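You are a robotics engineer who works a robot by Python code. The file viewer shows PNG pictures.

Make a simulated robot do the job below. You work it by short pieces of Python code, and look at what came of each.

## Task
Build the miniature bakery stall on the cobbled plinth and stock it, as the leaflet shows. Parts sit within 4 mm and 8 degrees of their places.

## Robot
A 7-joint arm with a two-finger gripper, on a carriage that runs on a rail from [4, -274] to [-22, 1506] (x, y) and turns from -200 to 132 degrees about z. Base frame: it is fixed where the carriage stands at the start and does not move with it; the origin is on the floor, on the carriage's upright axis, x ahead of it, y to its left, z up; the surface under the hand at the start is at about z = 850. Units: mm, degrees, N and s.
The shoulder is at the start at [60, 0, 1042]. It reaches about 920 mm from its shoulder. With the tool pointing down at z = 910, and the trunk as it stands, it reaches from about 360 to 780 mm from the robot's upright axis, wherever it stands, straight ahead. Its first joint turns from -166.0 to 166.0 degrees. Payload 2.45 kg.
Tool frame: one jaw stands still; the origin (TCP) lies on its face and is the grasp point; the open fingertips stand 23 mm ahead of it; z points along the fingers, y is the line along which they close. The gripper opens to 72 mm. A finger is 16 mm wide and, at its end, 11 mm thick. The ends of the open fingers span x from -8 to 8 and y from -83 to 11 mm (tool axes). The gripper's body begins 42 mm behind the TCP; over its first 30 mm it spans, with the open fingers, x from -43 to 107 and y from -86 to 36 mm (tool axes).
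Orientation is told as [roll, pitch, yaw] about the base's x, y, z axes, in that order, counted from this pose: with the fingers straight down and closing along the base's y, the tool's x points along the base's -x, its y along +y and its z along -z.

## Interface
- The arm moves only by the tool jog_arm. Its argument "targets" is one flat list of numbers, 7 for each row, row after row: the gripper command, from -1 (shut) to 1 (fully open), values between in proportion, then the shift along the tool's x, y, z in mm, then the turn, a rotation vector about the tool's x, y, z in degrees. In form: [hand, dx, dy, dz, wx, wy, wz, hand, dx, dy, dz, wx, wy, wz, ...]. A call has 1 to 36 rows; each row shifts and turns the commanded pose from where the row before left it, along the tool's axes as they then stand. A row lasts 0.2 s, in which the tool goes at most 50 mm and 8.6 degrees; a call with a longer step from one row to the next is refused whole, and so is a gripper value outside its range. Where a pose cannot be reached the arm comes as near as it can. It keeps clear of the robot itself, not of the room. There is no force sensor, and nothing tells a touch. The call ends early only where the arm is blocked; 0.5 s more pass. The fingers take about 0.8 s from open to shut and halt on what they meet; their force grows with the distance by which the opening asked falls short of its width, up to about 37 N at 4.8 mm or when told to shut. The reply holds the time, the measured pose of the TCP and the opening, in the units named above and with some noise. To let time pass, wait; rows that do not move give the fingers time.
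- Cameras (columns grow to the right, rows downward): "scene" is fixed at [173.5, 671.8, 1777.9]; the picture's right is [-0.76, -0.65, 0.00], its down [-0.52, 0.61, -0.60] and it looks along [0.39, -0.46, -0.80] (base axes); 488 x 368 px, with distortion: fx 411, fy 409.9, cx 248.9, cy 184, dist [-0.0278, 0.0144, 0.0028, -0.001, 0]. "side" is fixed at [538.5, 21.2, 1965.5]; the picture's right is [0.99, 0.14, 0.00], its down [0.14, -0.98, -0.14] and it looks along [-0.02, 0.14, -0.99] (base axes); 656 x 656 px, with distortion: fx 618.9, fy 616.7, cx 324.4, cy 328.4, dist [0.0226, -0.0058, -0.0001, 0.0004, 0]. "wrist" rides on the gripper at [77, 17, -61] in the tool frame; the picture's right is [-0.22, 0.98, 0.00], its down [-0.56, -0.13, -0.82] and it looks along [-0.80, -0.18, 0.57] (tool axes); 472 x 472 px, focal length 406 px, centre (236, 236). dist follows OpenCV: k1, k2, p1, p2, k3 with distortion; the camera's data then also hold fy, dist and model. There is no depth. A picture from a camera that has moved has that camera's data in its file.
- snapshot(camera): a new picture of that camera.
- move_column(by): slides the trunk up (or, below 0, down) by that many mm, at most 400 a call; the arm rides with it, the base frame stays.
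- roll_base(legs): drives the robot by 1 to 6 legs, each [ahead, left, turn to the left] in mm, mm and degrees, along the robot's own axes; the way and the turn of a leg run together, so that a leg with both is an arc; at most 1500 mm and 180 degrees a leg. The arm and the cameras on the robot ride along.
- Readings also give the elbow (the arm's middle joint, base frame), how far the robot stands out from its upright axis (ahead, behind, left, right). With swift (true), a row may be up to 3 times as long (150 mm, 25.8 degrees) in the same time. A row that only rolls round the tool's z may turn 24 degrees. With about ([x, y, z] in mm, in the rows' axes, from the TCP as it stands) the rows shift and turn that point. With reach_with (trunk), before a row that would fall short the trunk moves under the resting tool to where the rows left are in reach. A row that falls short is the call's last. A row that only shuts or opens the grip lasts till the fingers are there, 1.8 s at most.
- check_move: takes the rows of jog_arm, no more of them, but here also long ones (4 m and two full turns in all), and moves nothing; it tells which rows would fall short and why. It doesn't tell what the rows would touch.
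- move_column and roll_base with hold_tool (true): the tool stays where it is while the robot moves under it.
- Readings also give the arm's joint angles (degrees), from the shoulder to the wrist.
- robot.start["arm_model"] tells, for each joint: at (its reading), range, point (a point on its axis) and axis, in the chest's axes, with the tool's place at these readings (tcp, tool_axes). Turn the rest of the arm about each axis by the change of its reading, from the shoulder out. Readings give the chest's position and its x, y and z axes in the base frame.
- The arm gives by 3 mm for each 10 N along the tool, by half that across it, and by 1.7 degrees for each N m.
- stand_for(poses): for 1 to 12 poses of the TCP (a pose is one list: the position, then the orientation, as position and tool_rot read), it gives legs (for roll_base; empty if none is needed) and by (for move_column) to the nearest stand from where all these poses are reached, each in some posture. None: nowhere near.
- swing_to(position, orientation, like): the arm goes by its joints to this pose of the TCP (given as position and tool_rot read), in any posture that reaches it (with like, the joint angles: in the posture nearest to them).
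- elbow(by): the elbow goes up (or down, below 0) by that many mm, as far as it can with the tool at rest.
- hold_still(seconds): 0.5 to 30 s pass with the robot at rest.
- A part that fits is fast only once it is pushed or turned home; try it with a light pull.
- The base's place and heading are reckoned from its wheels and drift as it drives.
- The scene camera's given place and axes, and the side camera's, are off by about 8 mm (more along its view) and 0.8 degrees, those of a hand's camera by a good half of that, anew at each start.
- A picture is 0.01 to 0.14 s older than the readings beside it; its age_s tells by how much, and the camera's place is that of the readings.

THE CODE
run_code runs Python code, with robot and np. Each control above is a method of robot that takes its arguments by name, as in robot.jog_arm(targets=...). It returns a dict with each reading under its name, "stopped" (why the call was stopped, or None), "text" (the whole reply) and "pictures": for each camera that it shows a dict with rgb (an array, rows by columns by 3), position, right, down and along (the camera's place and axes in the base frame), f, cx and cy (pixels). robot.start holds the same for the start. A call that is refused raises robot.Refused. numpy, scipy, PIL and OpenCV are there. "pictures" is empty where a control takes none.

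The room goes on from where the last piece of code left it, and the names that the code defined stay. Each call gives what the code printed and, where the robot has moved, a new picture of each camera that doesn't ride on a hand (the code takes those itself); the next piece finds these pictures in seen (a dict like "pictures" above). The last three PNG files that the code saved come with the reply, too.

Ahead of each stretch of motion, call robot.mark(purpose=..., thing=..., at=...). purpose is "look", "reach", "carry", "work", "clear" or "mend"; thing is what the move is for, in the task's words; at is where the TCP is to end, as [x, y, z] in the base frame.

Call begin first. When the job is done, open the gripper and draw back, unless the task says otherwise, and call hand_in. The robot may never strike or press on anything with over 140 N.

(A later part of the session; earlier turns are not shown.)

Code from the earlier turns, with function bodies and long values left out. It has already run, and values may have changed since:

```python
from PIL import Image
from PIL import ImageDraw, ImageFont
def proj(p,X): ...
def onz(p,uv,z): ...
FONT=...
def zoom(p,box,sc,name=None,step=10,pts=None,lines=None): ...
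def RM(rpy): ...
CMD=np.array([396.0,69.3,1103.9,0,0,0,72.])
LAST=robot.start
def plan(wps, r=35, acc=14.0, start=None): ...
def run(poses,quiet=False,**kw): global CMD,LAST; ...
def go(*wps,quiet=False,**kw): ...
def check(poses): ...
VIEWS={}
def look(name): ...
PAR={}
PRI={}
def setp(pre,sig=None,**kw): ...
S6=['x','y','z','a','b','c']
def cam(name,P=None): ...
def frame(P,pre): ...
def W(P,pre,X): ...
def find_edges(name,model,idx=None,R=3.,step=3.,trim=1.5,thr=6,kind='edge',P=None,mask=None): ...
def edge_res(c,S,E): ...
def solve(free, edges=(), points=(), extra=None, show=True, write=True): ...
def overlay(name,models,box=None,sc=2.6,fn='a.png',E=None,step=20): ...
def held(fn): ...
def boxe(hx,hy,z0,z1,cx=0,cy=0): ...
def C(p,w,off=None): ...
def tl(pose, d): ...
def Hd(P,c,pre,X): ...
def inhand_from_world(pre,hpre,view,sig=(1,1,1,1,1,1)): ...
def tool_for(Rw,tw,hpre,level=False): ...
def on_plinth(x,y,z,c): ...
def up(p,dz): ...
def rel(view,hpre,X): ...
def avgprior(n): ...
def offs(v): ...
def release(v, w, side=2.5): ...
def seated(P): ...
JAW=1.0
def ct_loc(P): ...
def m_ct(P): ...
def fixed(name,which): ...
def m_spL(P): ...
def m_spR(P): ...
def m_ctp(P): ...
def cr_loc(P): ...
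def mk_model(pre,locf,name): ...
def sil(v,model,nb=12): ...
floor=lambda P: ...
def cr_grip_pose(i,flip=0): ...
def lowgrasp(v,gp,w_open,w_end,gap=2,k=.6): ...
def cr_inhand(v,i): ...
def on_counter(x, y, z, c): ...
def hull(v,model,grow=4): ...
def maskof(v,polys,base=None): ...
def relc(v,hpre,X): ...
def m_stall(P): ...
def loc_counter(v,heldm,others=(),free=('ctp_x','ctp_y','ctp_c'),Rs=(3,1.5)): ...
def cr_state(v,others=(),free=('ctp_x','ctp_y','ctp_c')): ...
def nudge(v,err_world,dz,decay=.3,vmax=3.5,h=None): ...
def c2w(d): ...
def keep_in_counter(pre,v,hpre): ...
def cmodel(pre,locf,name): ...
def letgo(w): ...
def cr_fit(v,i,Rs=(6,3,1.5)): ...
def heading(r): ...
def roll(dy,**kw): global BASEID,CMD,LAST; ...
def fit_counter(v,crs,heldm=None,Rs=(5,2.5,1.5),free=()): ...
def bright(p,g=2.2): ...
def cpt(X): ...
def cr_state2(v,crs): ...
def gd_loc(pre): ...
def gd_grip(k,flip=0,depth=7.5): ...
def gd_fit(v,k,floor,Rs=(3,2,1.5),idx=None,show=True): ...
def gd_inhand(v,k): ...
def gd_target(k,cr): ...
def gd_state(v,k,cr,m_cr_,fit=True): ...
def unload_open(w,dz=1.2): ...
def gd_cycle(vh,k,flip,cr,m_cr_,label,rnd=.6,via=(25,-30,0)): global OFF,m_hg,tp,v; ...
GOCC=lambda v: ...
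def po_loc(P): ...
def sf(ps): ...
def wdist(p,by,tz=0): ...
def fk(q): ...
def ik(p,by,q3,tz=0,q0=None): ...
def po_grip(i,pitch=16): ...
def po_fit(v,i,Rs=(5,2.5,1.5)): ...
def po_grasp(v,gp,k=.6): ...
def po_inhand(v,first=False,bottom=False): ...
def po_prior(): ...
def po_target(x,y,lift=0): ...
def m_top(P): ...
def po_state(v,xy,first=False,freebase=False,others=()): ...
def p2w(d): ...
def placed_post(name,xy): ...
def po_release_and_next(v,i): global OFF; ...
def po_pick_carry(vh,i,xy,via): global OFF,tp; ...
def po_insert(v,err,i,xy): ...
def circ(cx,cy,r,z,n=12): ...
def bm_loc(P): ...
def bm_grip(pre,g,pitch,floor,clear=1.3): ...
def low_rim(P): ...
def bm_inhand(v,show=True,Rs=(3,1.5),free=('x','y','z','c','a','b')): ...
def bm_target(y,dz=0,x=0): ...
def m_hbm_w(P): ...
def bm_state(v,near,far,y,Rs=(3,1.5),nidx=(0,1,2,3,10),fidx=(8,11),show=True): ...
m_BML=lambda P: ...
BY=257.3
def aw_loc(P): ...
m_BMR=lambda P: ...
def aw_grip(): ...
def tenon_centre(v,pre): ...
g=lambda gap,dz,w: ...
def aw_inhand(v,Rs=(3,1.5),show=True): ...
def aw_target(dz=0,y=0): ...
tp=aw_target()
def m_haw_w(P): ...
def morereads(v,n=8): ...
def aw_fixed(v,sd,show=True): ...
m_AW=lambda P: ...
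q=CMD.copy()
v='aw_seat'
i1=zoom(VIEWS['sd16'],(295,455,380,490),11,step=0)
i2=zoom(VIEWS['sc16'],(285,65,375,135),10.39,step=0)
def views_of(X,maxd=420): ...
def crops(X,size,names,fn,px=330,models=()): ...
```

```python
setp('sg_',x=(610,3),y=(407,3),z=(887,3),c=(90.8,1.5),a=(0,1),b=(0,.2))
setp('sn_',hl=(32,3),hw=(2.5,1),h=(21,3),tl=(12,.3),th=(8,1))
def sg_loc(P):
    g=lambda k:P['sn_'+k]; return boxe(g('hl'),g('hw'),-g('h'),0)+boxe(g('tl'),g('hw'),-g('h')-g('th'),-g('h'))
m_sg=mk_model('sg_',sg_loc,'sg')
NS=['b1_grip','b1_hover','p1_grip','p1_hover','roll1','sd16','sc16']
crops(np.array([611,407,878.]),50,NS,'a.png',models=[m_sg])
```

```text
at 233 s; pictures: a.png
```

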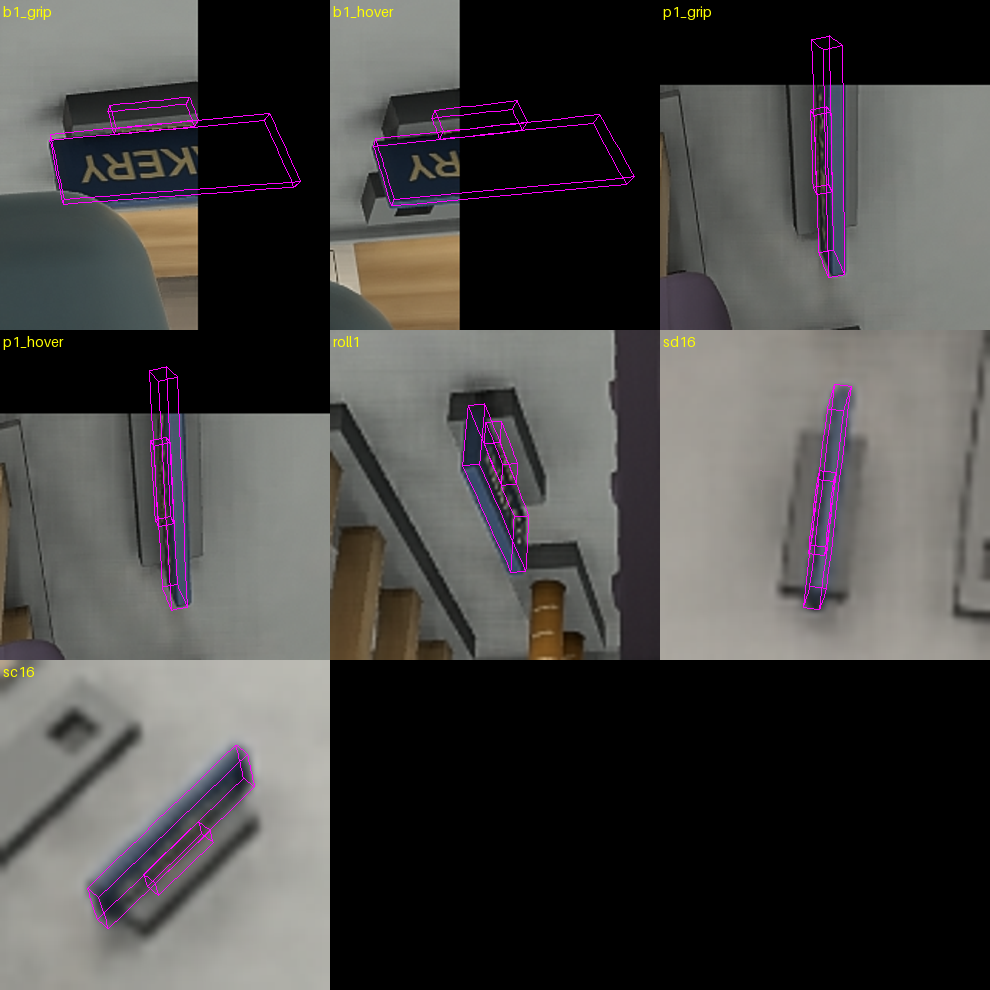

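```python
for n in NS[:5]:
    for k in S6: PRI['v_'+n+k]=(PAR['v_'+n+k],.6 if k in 'xyz' else .08)
for R_ in(2.5,1.5):
    ES=[]
    for n in NS:
        a_,o_=sil(n,m_sg); mk=maskof(n,[]) if 'tcp' in VIEWS[n] else None
        ES.append((n,m_sg,find_edges(n,m_sg,o_,R=R_ if mk is not None else 1.5,step=2,trim=1,mask=mk),.3 if mk is not None else .6))
    solve(['sg_*','sn_hl','sn_hw','sn_h']+['v_'+n+k for n in NS[:5] for k in S6],edges=ES,show=R_==1.5)
crops(np.array([611,407,878.]),45,NS[:6],'a.png',models=[m_sg])
zoom(VIEWS['roll3'],(110,235,190,315),11,'b.png',step=0)
zoom(bright(VIEWS['b1_grip'],1.6),(385,290,472,375),11,'c.png')
```

```text
sg_x=609.90(0.24) sg_y=406.23(0.32) sg_z=888.04(0.41) sg_c=91.01(0.11) sg_a=0.20(0.23) sg_b=-0.03(0.16) sn_hl=31.84(0.24) sn_hw=2.32(0.04) sn_h=20.89(0.12)
  res: [('b1_grip', 'sg', 45, 0.34), ('b1_hover', 'sg', 63, 0.28), ('p1_grip', 'sg', 115, 0.24), ('p1_hover', 'sg', 84, 0.42), ('roll1', 'sg', 54, 0.1), ('sd16', 'sg', 23, 0.23), ('sc16', 'sg', 25, 0.27)]
at 233 s; pictures: a.png, b.png, c.png
```

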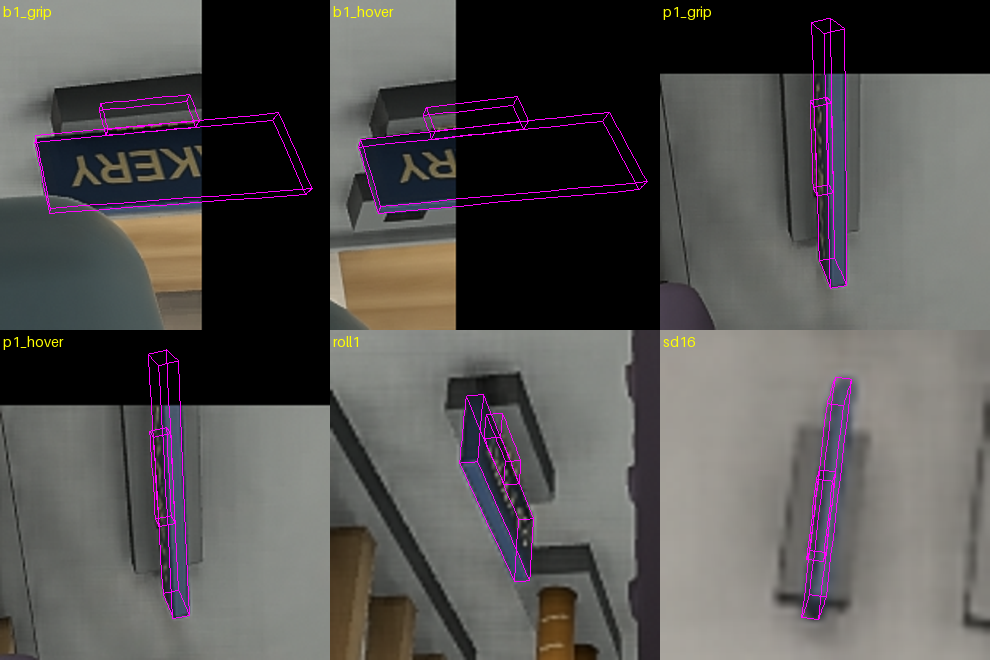

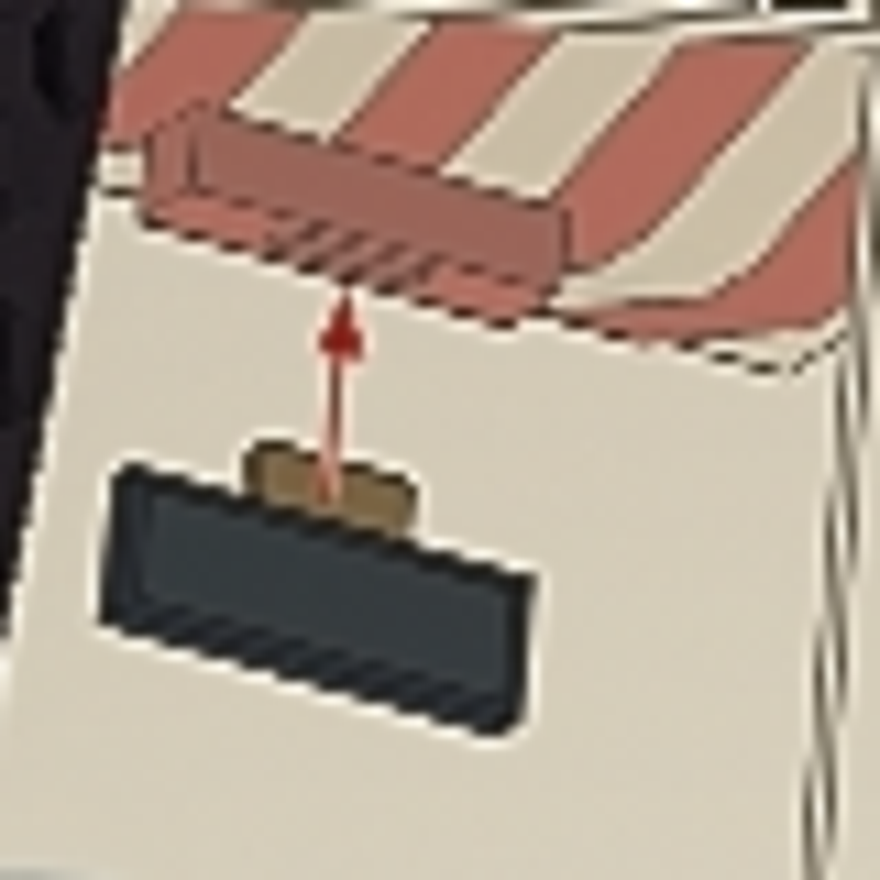

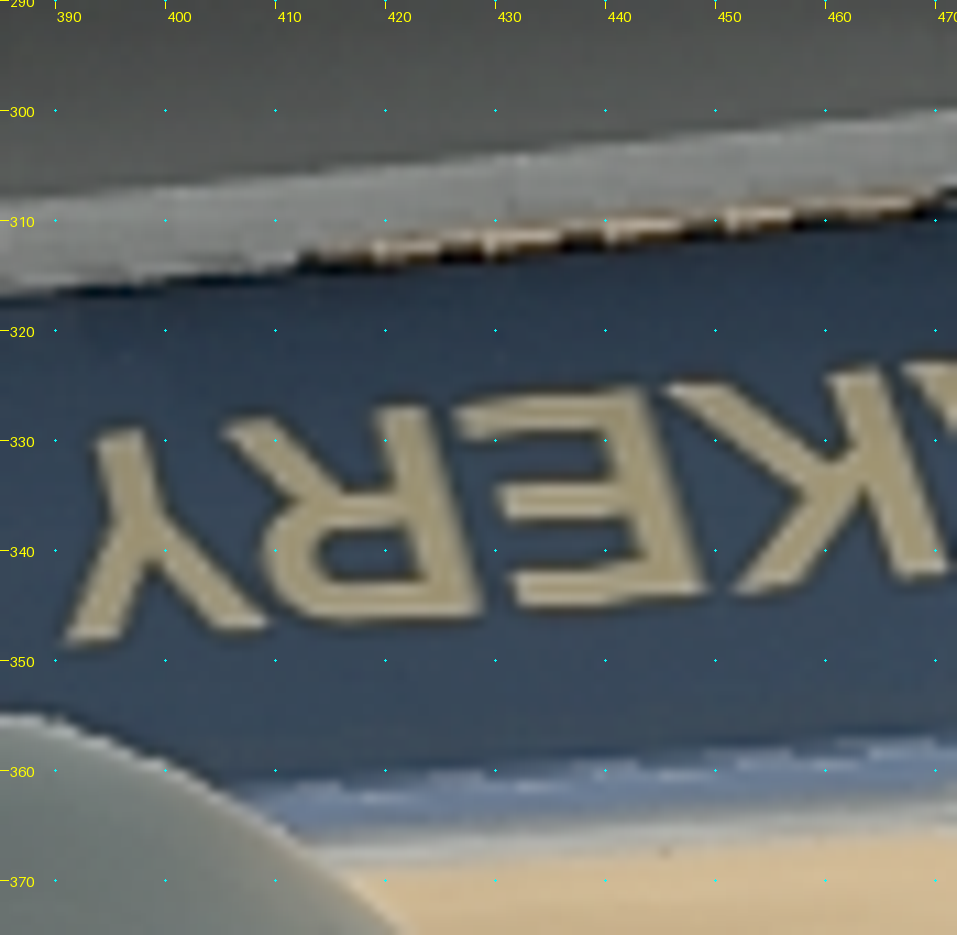

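```python
setp('sn_',hl=(32,.3),hw=(2.5,.1),h=(22,.8),th=(10,1))
setp('AW_',x=(0,1.5),y=(0,1.5),z=(162.8,.6),a=(0,.15),b=(0,.15),c=(-.4,.5))
def sg_grip(pitch=8):
    p=np.r_[W(PAR,'sg_',[0,-(2.5-JAW),-14]),0,pitch,PAR['sg_c']-180]; p[:3]-=RM(p[3:6])@[0,0,23]; return p
gp=sg_grip(); print(gp)
q=CMD+[.8,-.8,5.4,0,0,0,0]; q2=q.copy(); q2[6]=24
a=tl(q2,[0,3.5,0])+[0,0,5,0,0,0,0]; b=a+[-1,22,24,0,0,0,0]
OFF=np.array([-2,.3,1.8,0,0,.3]); h=up(tl(gp,[6,5,0]),27)
ps=plan([(a,6,1.5),(b,22,12),(np.r_[585,40,1096,0,3,-87,22],46,60),(C(up(h,26)+[-2,-14,0,0,0,0],20),44,14),(C(h,20),14)],start=q2)
t=check(np.vstack([q,q2,ps])); print(len(ps),t); print(np.round(ps[:,:3],0).tolist()); assert 'every row' in t
robot.mark(purpose='clear',thing='awning',at=list(map(float,b[:3])))
run([q,q2],quiet=True)
robot.mark(purpose='reach',thing='sign',at=list(map(float,gp[:3])))
run(ps); v='sg_hover'; look(v); avgprior(v); print(offs(v))
overlay(v,[m_sg],(130,0,330,240),4,'a.png')
fixed('sd17','side'); fixed('sc17','scene'); overlay('sd17',[m_AW],(270,440,400,630),5,'b.png',step=0)
```

```text
[611.41 403.07 896.81   0.     8.   -88.99]
18 every row is in reach
[[584.0, -133.0, 1080.0], [584.0, -124.0, 1091.0], [583.0, -103.0, 1103.0], [584.0, -66.0, 1102.0], [584.0, -22.0, 1099.0], [585.0, 22.0, 1094.0], [587.0, 64.0, 1084.0], [591.0, 103.0, 1070.0], [594.0, 142.0, 1053.0], [597.0, 182.0, 1037.0], [601.0, 221.0, 1021.0], [604.0, 260.0, 1005.0], [608.0, 299.0, 989.0], [611.0, 338.0, 973.0], [614.0, 374.0, 958.0], [617.0, 396.0, 944.0], [618.0, 404.0, 931.0], [618.0, 409.0, 923.0]]
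t 238.1 rows 18 meas [612.7 407.8 924.1   0.1   7.9 -88.8  20.8] meas-cmd [-5.6  -1.    1.25  0.1  -0.1   0.49  0.8 ]
sg_hover cam in tool [ 79.62  17.69 -61.91] age 0.047
[-5.59  0.53  1.86  0.06 -0.08  0.56]
at 238 s; pictures: scene, side, a.png, b.png
```

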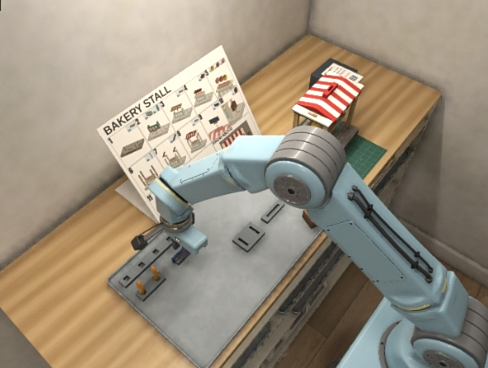

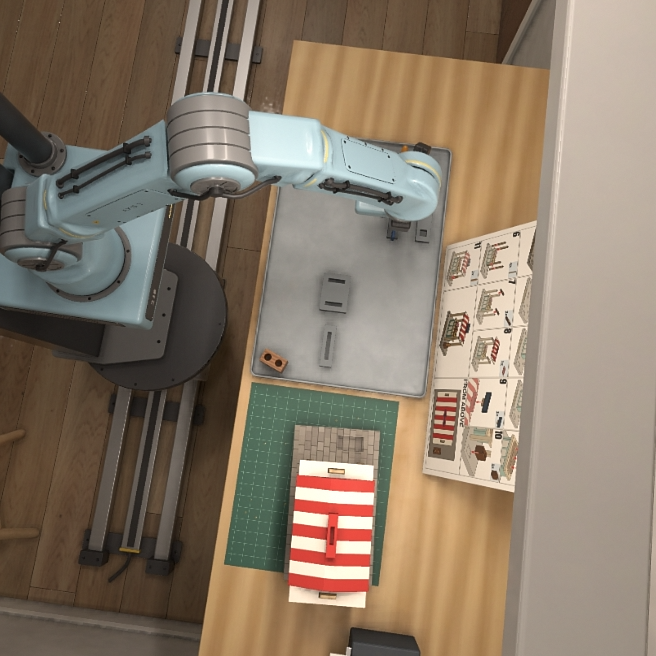

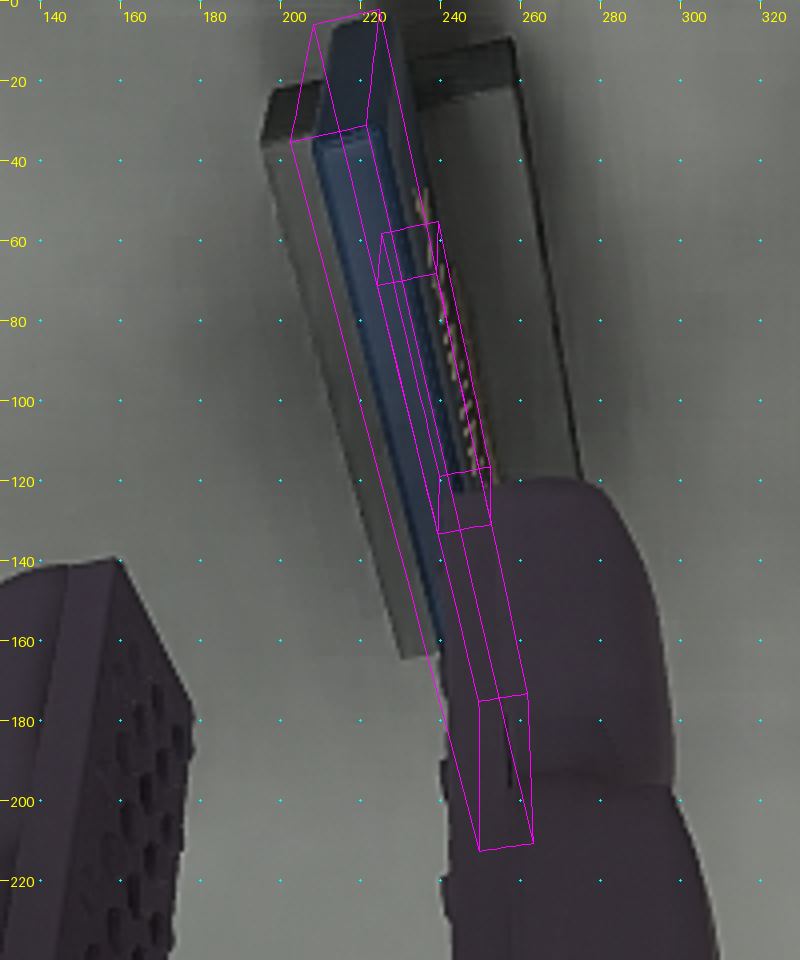

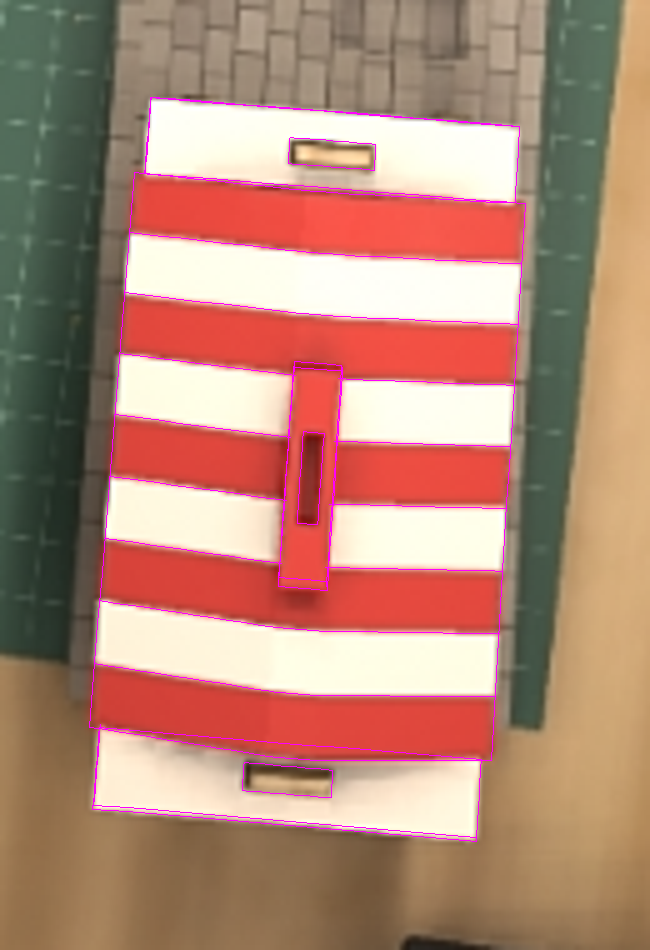

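```python
v='sg_hover'
setp('sg_',x=(PAR['sg_x']+1.3,1.5),y=(PAR['sg_y'],1.5),z=(888,.8),c=(91,.2),a=(.2,.4),b=(0,.1))
mk=maskof(v,[]); a_,o_=sil(v,m_sg); print(a_,o_)
for R_ in(3,1.5):
    e=find_edges(v,m_sg,[1,2,5,10,4,9],R=R_,step=2,trim=1,mask=mk,thr=3); solve(['sg_*'],edges=[(v,m_sg,e,.3)],show=R_==1.5)
overlay(v,[m_sg],(180,0,290,180),5.5,'a.png',E=e); zoom(bright(VIEWS[v],2),(180,0,290,180),5.5,'b.png')
e=find_edges('sd17',m_AW,[16,17,19,21,22,23]+list(range(24,32))+list(range(33,41))+list(range(43,51))+[52,53],R=1.5,step=2); solve(['AW_x','AW_y','AW_c','AW_z'],edges=[('sd17',m_AW,e,.3)])
e2=find_edges('sc17',m_AW,[16,17,19,21,22,23]+list(range(33,41))+list(range(43,51))+[52,53],R=1.5,step=2); solve(['AW_x','AW_y','AW_c','AW_z','AW_a','AW_b'],edges=[('sd17',m_AW,e,.3),('sc17',m_AW,e2,.4)],write=False)
```

```text
[0, 1, 2, 3, 4, 5, 8, 9, 10] [2, 3, 4, 5, 8, 10]
sg_x=611.01(0.10) sg_y=405.87(0.19) sg_z=888.14(0.57) sg_c=90.75(0.10) sg_a=0.35(0.16) sg_b=-0.02(0.08)
  res: [('sg_hover', 'sg', 142, 0.11)]
AW_x=-0.12(0.07) AW_y=-0.17(0.08) AW_z=162.03(0.43) AW_c=-0.38(0.04)
  res: [('sd17', 'AW', 489, 0.11)]
AW_x=-0.13(0.07) AW_y=-0.04(0.05) AW_z=162.84(0.17) AW_a=-0.02(0.10) AW_b=0.01(0.13) AW_c=-0.37(0.04)
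  res: [('sd17', 'AW', 489, 0.13), ('sc17', 'AW', 193, 0.27)]
at 238 s; pictures: a.png, b.png
```

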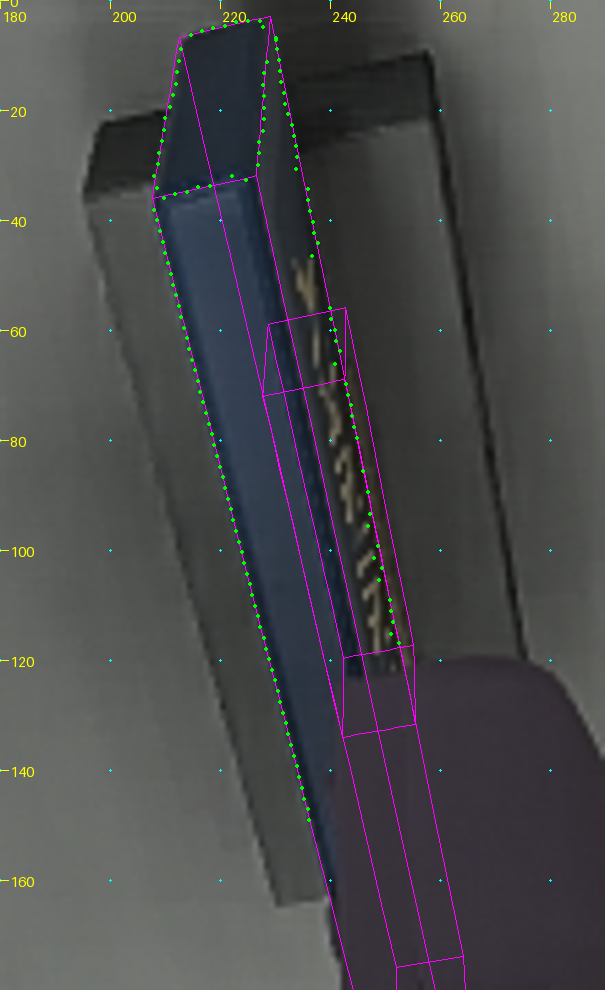

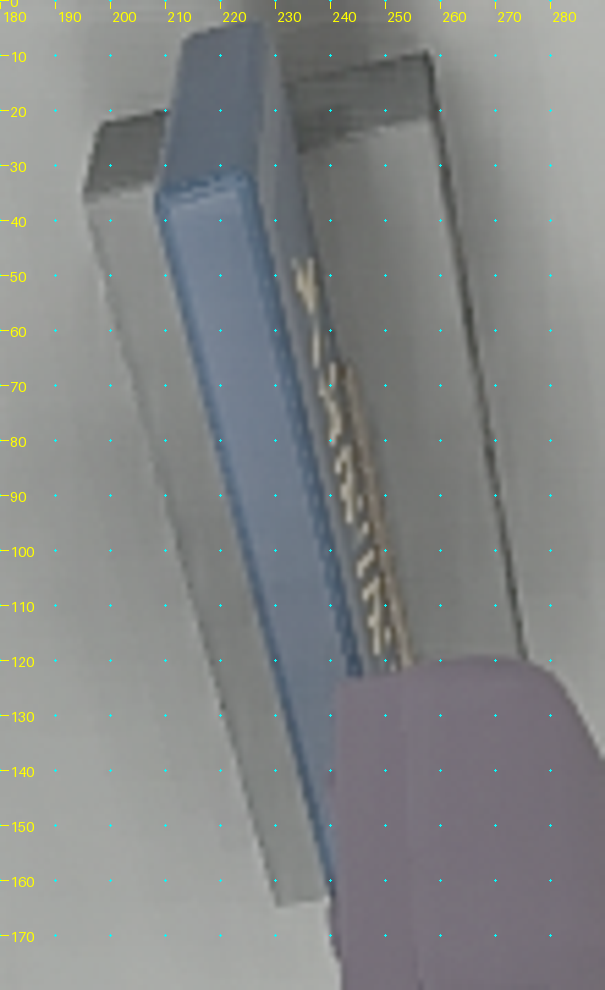

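```python
PAR.update(AW_x=-.13,AW_y=-.04,AW_z=162.8,AW_c=-.37)
BIAS=np.array([-3.3,.3,2.]); v='sg_hover'; gp=sg_grip(); o=offs(v); off=np.r_[BIAS+.7*(o[:3]-BIAS),o[3:]*.8]; print(gp,off)
g=lambda gap,dz,w:C(up(tl(gp,[0,gap,0]),dz),w,off)
ps=plan([(g(3.5,21,18),8,2.5),(g(2.5,4,15),12,2),(g(.2,0,13),5)]); q=ps[-1].copy(); q[6]=-1
```

```text
[612.47 402.7  896.91   0.     8.   -89.25] [-4.9   0.46  1.9   0.04 -0.07  0.44]
at 238 s; pictures: none, as the robot has not moved
```

```python
q[6]=0
robot.mark(purpose='reach',thing='sign',at=list(map(float,gp[:3])))
run(np.vstack([ps,q]))
v='sg_grip'; look(v); avgprior(v); print(offs(v),LAST['width'])
inhand_from_world('sg_','hsg_',v)
m_hsg=held(lambda P,c:Hd(P,c,'hsg_',sg_loc(P))); m_hsg.__name__='hsg'
overlay(v,[m_hsg],(170,0,290,180),5.5,'a.png'); zoom(bright(VIEWS[v],2),(170,0,290,180),5.5,'b.png')
```

```text
t 239.9 rows 5 meas [611.9 401.9 897.3   0.1   7.9 -89.1   4.9] meas-cmd [-5.67 -0.34  2.29  0.14 -0.17  0.59  4.9 ]
sg_grip cam in tool [ 77.12  16.58 -61.35] age 0.032
[-6.31 -0.09  2.55  0.08 -0.27  0.53] 4.9
hsg_ [ -2.42  -0.2   -9.83   0.37   7.79 179.91]
at 240 s; pictures: scene, side, a.png, b.png
```

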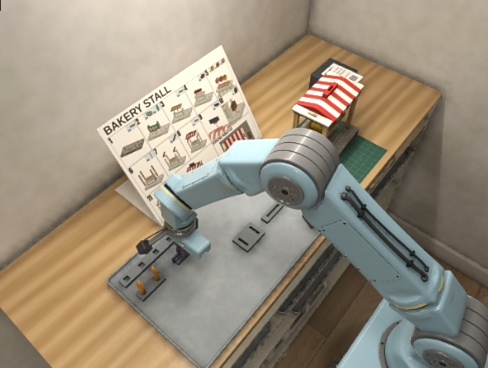

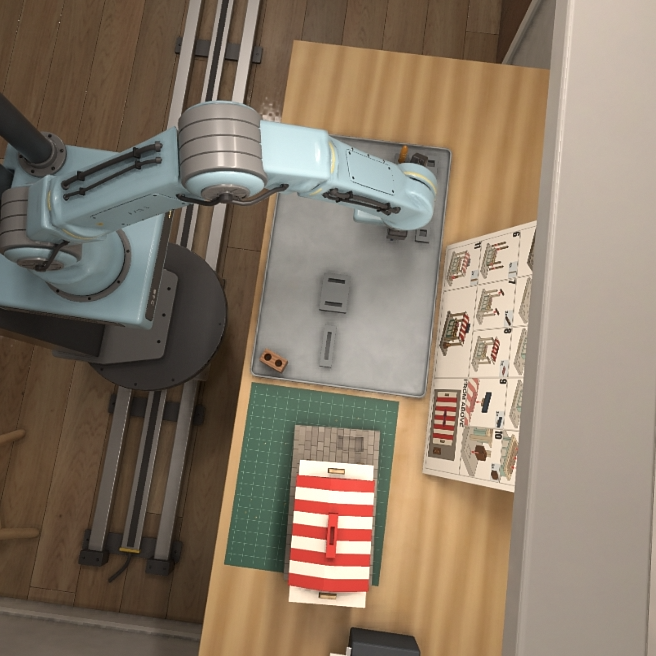

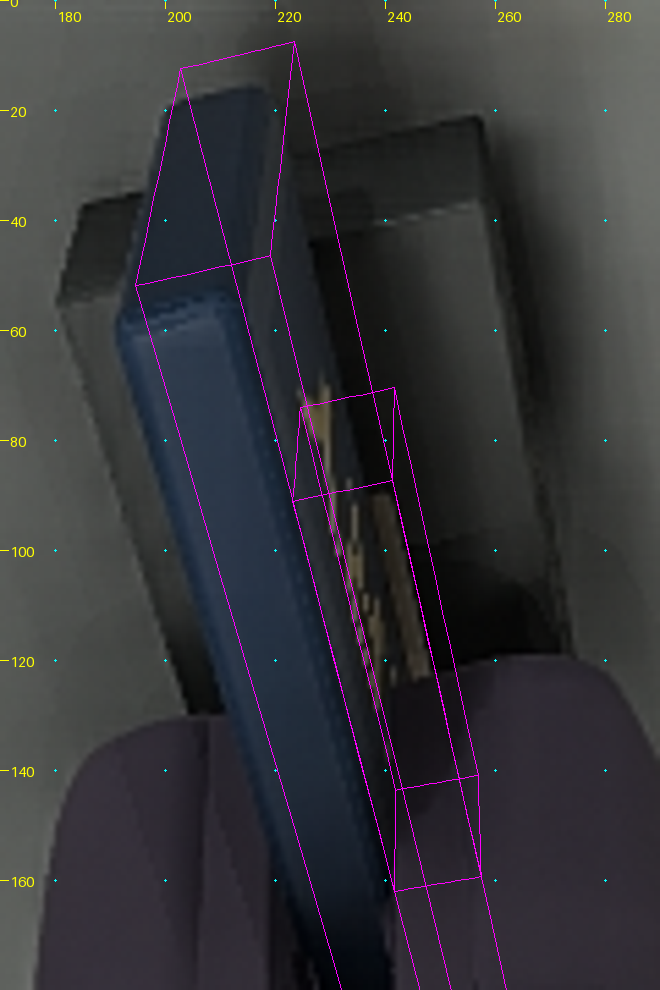

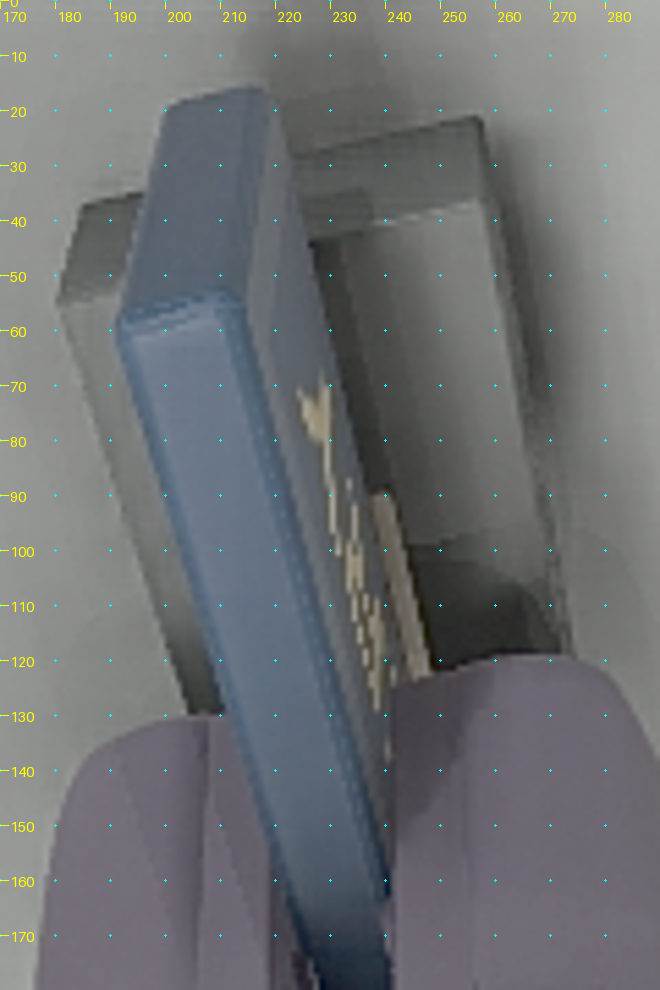

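```python
def sg_inhand(v,Rs=(3,1.5),show=True,extra=()):
    mk=maskof(v,[]).copy(); mk[:118,:262]=0
    for R_ in Rs:
        e=find_edges(v,m_hsg,[1,2,5,10,4],R=R_,step=2,trim=1.5,mask=mk,thr=3); e=e[~((e[:,0]==4)&(e[:,2]>84))]
        solve(['hsg_*']+list(extra),edges=[(v,m_hsg,e,.3)],show=show and R_==Rs[-1])
    return e
setp('hsg_',x=(-1.3,1.5),y=(-1.3,.4),z=(-9.5,1),a=(0,.5),b=(7.85,.15),c=(179.9,.3))
e=sg_inhand(v,(5,3,1.5)); overlay(v,[m_hsg],(170,0,290,180),5.5,'a.png',E=e)
res=np.median(np.abs(edge_res(cam(v),m_hsg(PAR,cam(v)),e))); assert res<.45,res
def sg_target(dz=0,y=0): return tool_for(*on_plinth(PAR['AW_x'],PAR['AW_y']+y,162.8+28.9+PAR['sn_h']+dz,PAR['AW_c']+90),'hsg_')
tp=sg_target(); print(tp); OFF=np.array([-3,.3,2.6,0,0,.4])
ps=plan([(up(CMD,17)+[-.6,0,0,0,0,0,0],9,4),(CMD+[-6,-45,80,0,0,0,0],36,45),(C(sg_target(28,190),0),46,60),(C(sg_target(30,30),0),40,18),(C(sg_target(20),0),12,3),(C(sg_target(15),0),6)])
t=check(ps); print(len(ps),max(wdist(p,BY) for p in ps),t); print(np.round(ps[:,:3],0).tolist())
assert 'every row' in t
robot.mark(purpose='carry',thing='sign',at=list(map(float,tp[:3]))); run(ps)
v='sg_over'; look(v); avgprior(v); print(offs(v))
overlay(v,[m_hsg,m_AW],None,2,'b.png'); zoom(bright(VIEWS[v],1.5),(170,0,290,180),5.5,'c.png')
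```

```text
hsg_x=-1.07(0.29) hsg_y=-1.67(0.15) hsg_z=-9.92(0.57) hsg_a=0.36(0.18) hsg_b=7.85(0.12) hsg_c=179.70(0.18)
  res: [('sg_grip', 'hsg', 102, 0.12)]
[ 572.92 -135.53 1095.8     0.4     7.85  -85.64]
19 710.9579931130544 every row is in reach
[[617.0, 402.0, 903.0], [617.0, 401.0, 913.0], [615.0, 388.0, 932.0], [613.0, 367.0, 959.0], [608.0, 335.0, 985.0], [601.0, 295.0, 1005.0], [594.0, 254.0, 1025.0], [588.0, 213.0, 1045.0], [581.0, 172.0, 1064.0], [574.0, 131.0, 1084.0], [568.0, 90.0, 1103.0], [565.0, 48.0, 1116.0], [565.0, 7.0, 1121.0], [568.0, -33.0, 1122.0], [571.0, -73.0, 1123.0], [574.0, -104.0, 1122.0], [575.0, -122.0, 1118.0], [576.0, -133.0, 1114.0], [576.0, -136.0, 1108.0]]
t 244.1 rows 19 meas [ 572.7 -139.6 1111.8    0.5    7.5  -85.7    4.9] meas-cmd [-3.22 -3.77  3.6   0.1  -0.35  0.34  4.9 ]
sg_over cam in tool [ 77.64  17.66 -58.62] age 0.035
[-3.26 -3.01  2.44  0.09 -0.35  0.3 ]
at 244 s; pictures: scene, side, a.png, b.png, c.png
```

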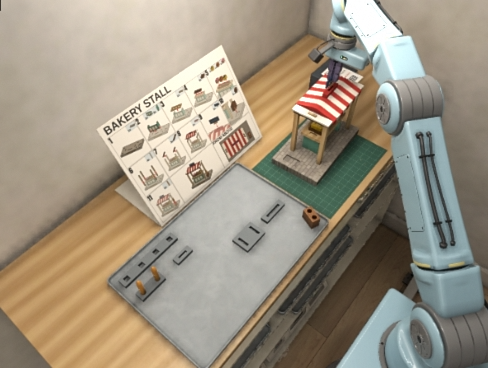

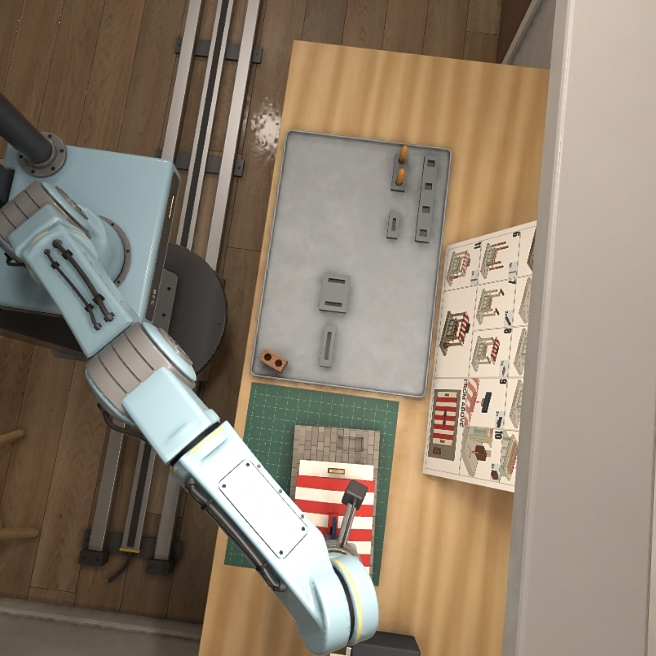

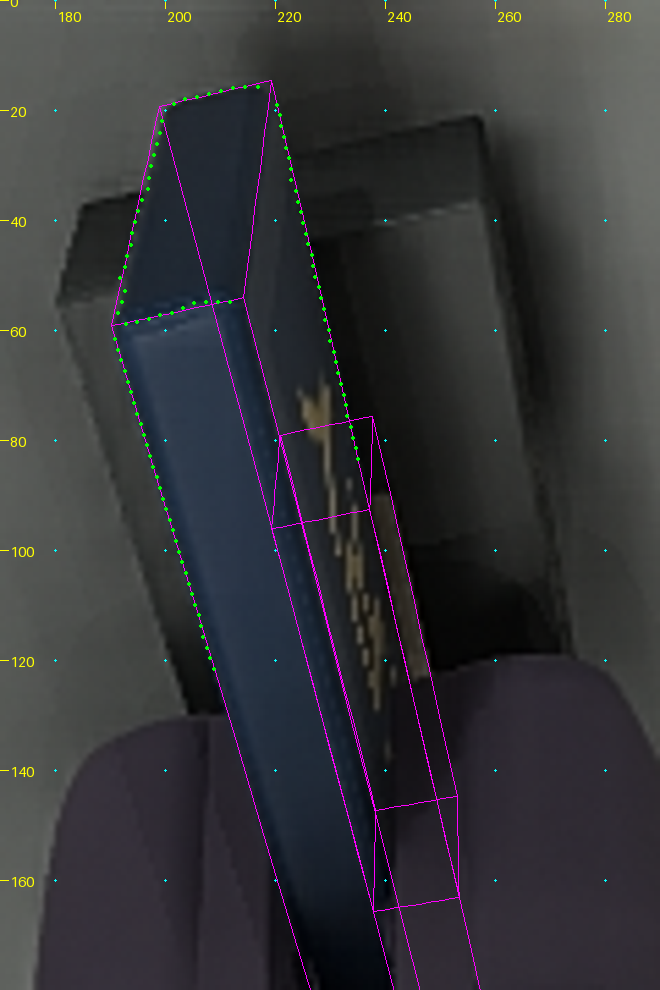

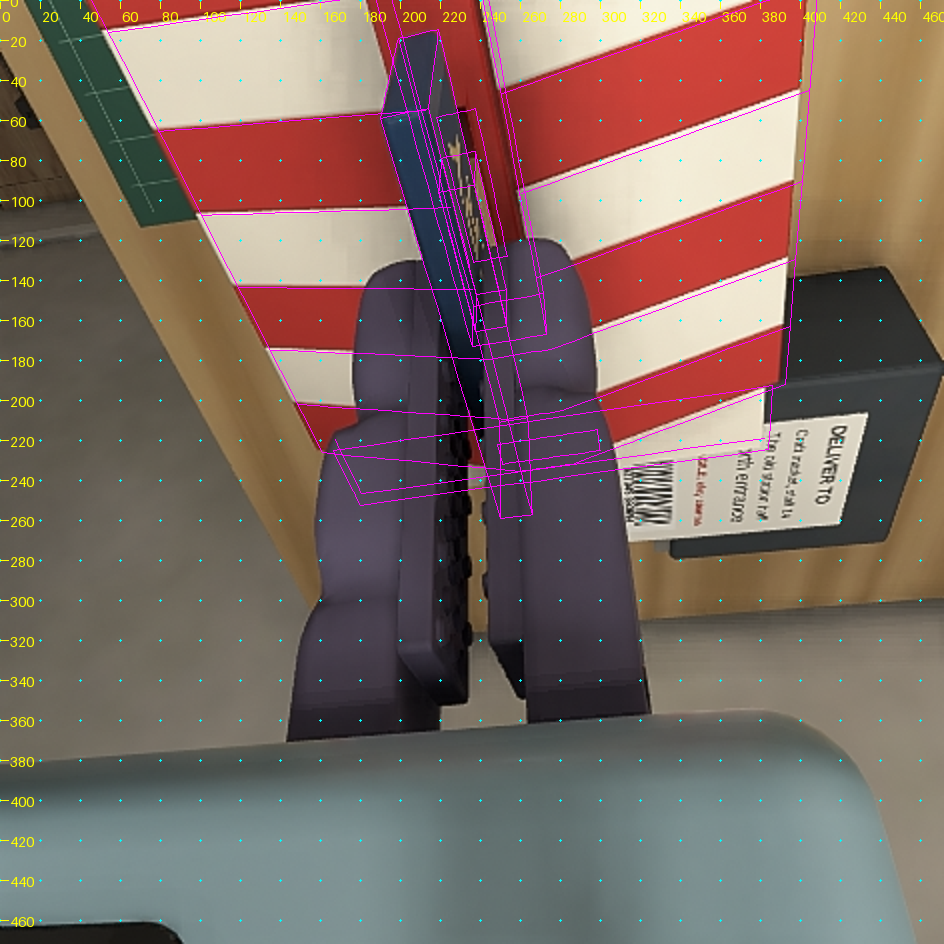

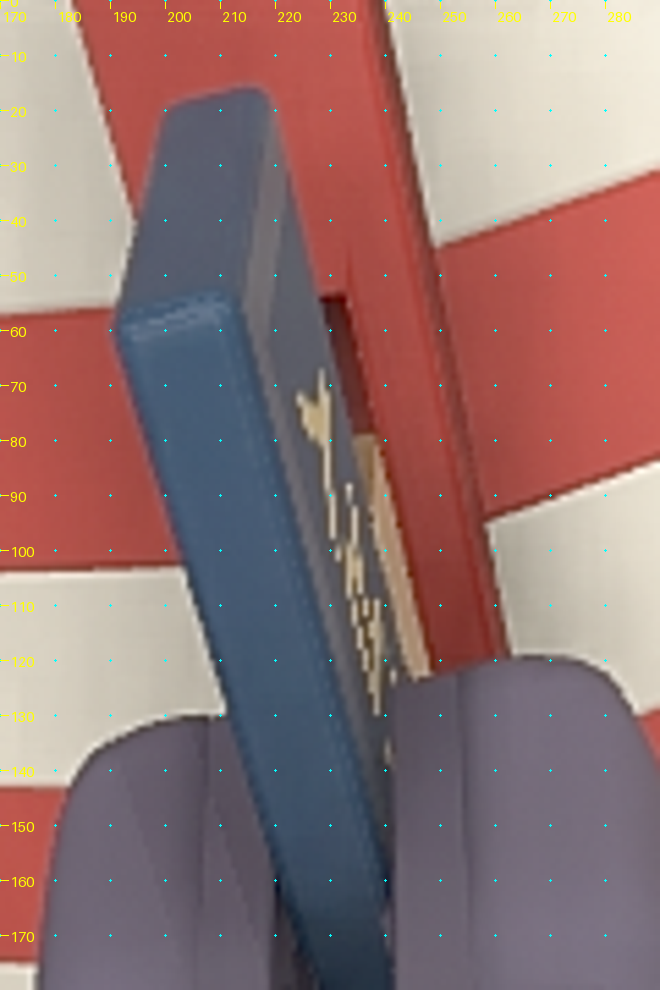

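```python
def sg_state(v,Rs=(5,3,1.5)):
    e=sg_inhand(v); mk=maskof(v,[hull(v,m_hsg,3)])
    for k in 'xyz': PRI['v_'+v+k]=(PAR['v_'+v+k],1.2)
    for R_ in Rs:
        e2=find_edges(v,m_AW,[2,3,17,19,7,5]*0+[3,5,17]+list(range(33,41))+list(range(43,51))+[52,53],R=R_,thr=8,mask=mk); solve(['v_'+v+k for k in S6],edges=[(v,m_AW,e2,.3)],show=R_==Rs[-1])
    Ra,ta=frame(PAR,'AW_'); X=(rel(v,'hsg_',[[0,0,-32],[-12,0,-32],[12,0,-32],[0,0,-22],[-32,0,-22],[32,0,-22]])-ta)@Ra-[0,0,28.9]
    print('offs',offs(v)); print('tip',X[0],'ends',X[1],X[2],'board foot',X[3],X[4],X[5]); return X,np.vstack([e,e2])
X,E=sg_state(v); overlay(v,[m_hsg,m_AW],(150,0,310,180),5.5,'a.png',E=E)
c=cam(v); print((onz(c,[232.8,54.2],W(PAR,'pl_',[0,0,191.7])[2])-frame(PAR,'pl_')[1])@frame(PAR,'pl_')[0]-frame(PAR,'AW_')[1])
```

```text
hsg_x=-0.96(0.30) hsg_y=-1.67(0.15) hsg_z=-10.07(0.57) hsg_a=0.47(0.18) hsg_b=7.86(0.12) hsg_c=179.85(0.19)
  res: [('sg_over', 'hsg', 102, 0.16)]

  res: [('sg_over', 'AW', 500, 0.08)]
offs [-1.77 -3.07  3.31  0.05 -0.44  0.31]
tip [ 0.98 -3.86  5.53] ends [  0.99 -15.86   5.62] [0.97 8.14 5.43] board foot [ 0.99 -3.78 15.53] [  1.02 -35.78  15.78] [ 0.96 28.22 15.27]
[ 2.94 12.19 28.9 ]
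at 244 s; pictures: a.png
```

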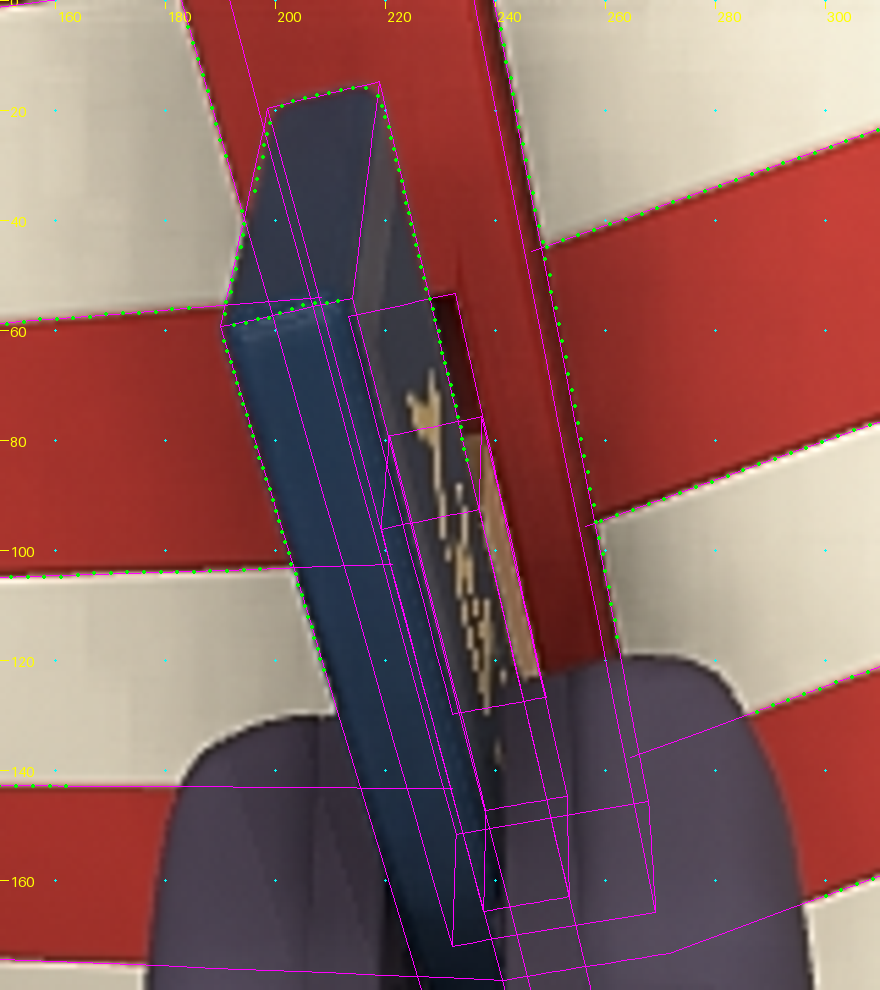

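```python
robot.mark(purpose='work',thing='sign',at=list(map(float,tp[:3])))
CMD0=CMD.copy(); d=-p2w(X[0])[:2]+.25*(offs(v)[:2]-BIAS[:2]); q=CMD.copy(); q[:2]+=d; q[2]-=3; q[4]+=.3; print(d)
go((q,3.5))
v='sg_over2'; look(v); avgprior(v); X,E=sg_state(v); overlay(v,[m_hsg,m_AW],(150,0,310,180),5.5,'a.png',E=E)
```

```text
[-0.89  2.93]
t 245.0 rows 2 meas [ 572.7 -136.  1107.1    0.6    8.1  -85.7    4.9] meas-cmd [-2.33 -3.1   1.9   0.2  -0.05  0.34  4.9 ]
sg_over2 cam in tool [ 79.19  17.42 -61.28] age 0.019
hsg_x=-0.96(0.30) hsg_y=-1.67(0.15) hsg_z=-10.07(0.57) hsg_a=0.53(0.18) hsg_b=7.86(0.12) hsg_c=179.85(0.17)
  res: [('sg_over2', 'hsg', 101, 0.15)]

  res: [('sg_over2', 'AW', 518, 0.08)]
offs [-2.21 -2.28  2.65  0.15 -0.07  0.31]
tip [-0.05  0.43  1.89] ends [ -0.04 -11.57   1.84] [-0.06 12.43  1.93] board foot [-0.05  0.39 11.89] [ -0.03 -31.6   11.76] [-0.07 32.39 12.01]
at 245 s; pictures: scene, side, a.png
```

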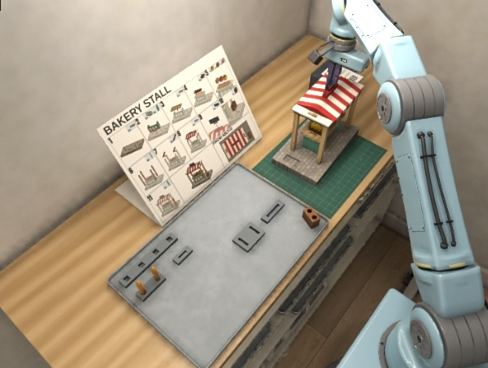

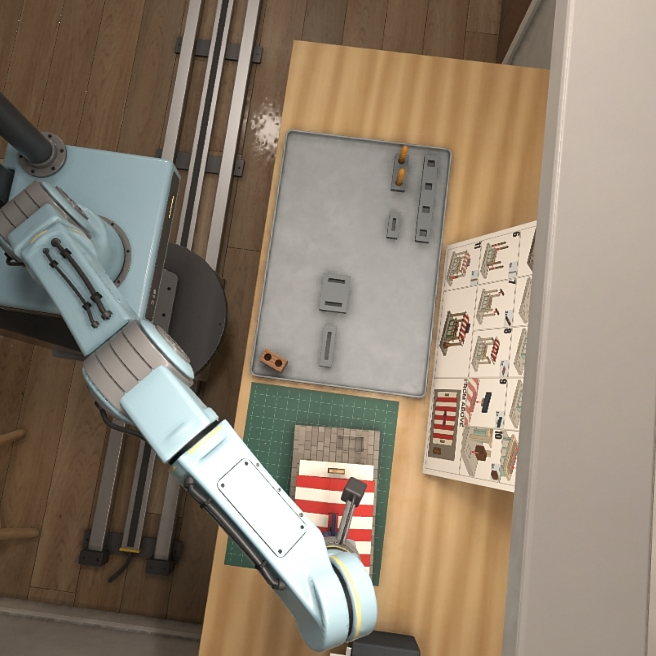

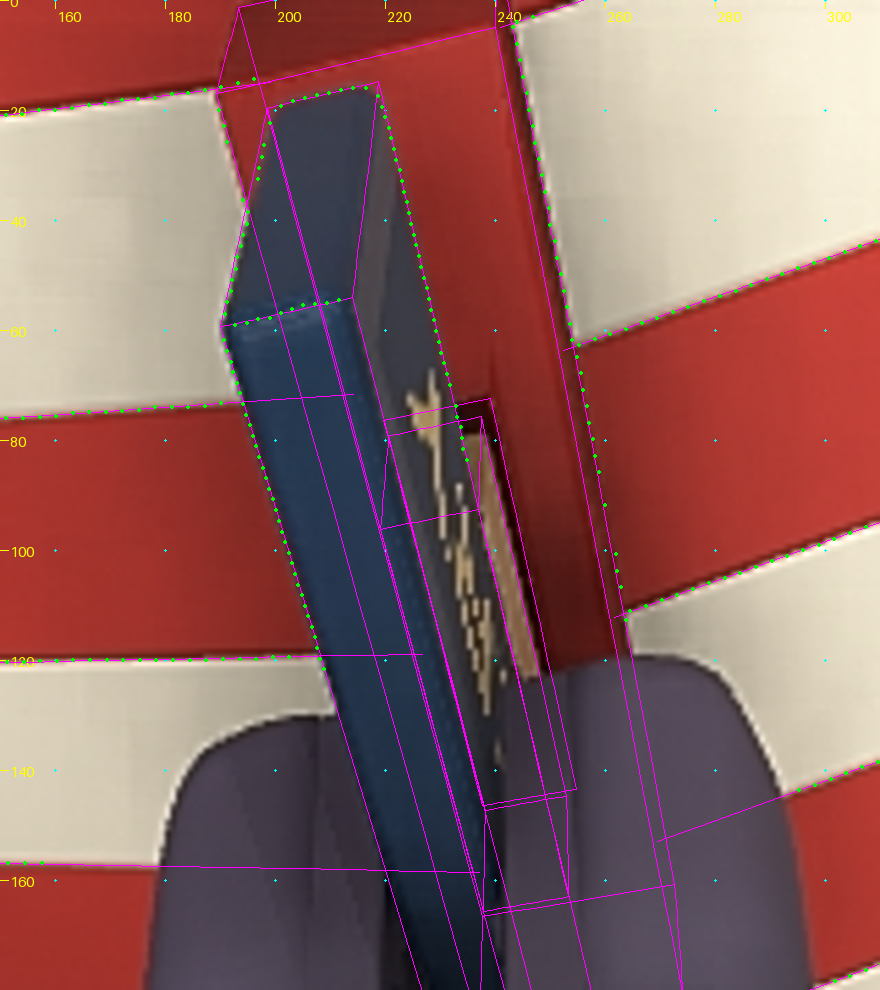

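```python
nudge(v,p2w(X[0]),-7,decay=.2,h=.8,vmax=4)
v='sg_in'; look(v); avgprior(v); X,E=sg_state(v); overlay(v,[m_hsg,m_AW],(150,0,310,180),5.5,'a.png',E=E)
```

```text
nudge [ 0.3  -0.94] -7
t 246.0 rows 3 meas [ 572.8 -134.5 1101.2    0.6    8.1  -85.8    4.9] meas-cmd [-2.53 -0.66  3.    0.2  -0.05  0.24  4.9 ]
sg_in cam in tool [ 76.43  16.29 -61.78] age 0.037
hsg_x=-0.90(0.30) hsg_y=-1.69(0.15) hsg_z=-10.17(0.57) hsg_a=0.46(0.18) hsg_b=7.87(0.12) hsg_c=179.88(0.19)
  res: [('sg_in', 'hsg', 102, 0.15)]

  res: [('sg_in', 'AW', 528, 0.08)]
offs [-2.51 -2.25  2.92  0.17 -0.    0.22]
tip [-0.07 -0.48 -4.94] ends [ -0.07 -12.48  -5.  ] [-0.07 11.52 -4.89] board foot [-0.09 -0.53  5.06] [ -0.1  -32.53   4.9 ] [-0.07 31.47  5.21]
at 246 s; pictures: scene, side, a.png
```

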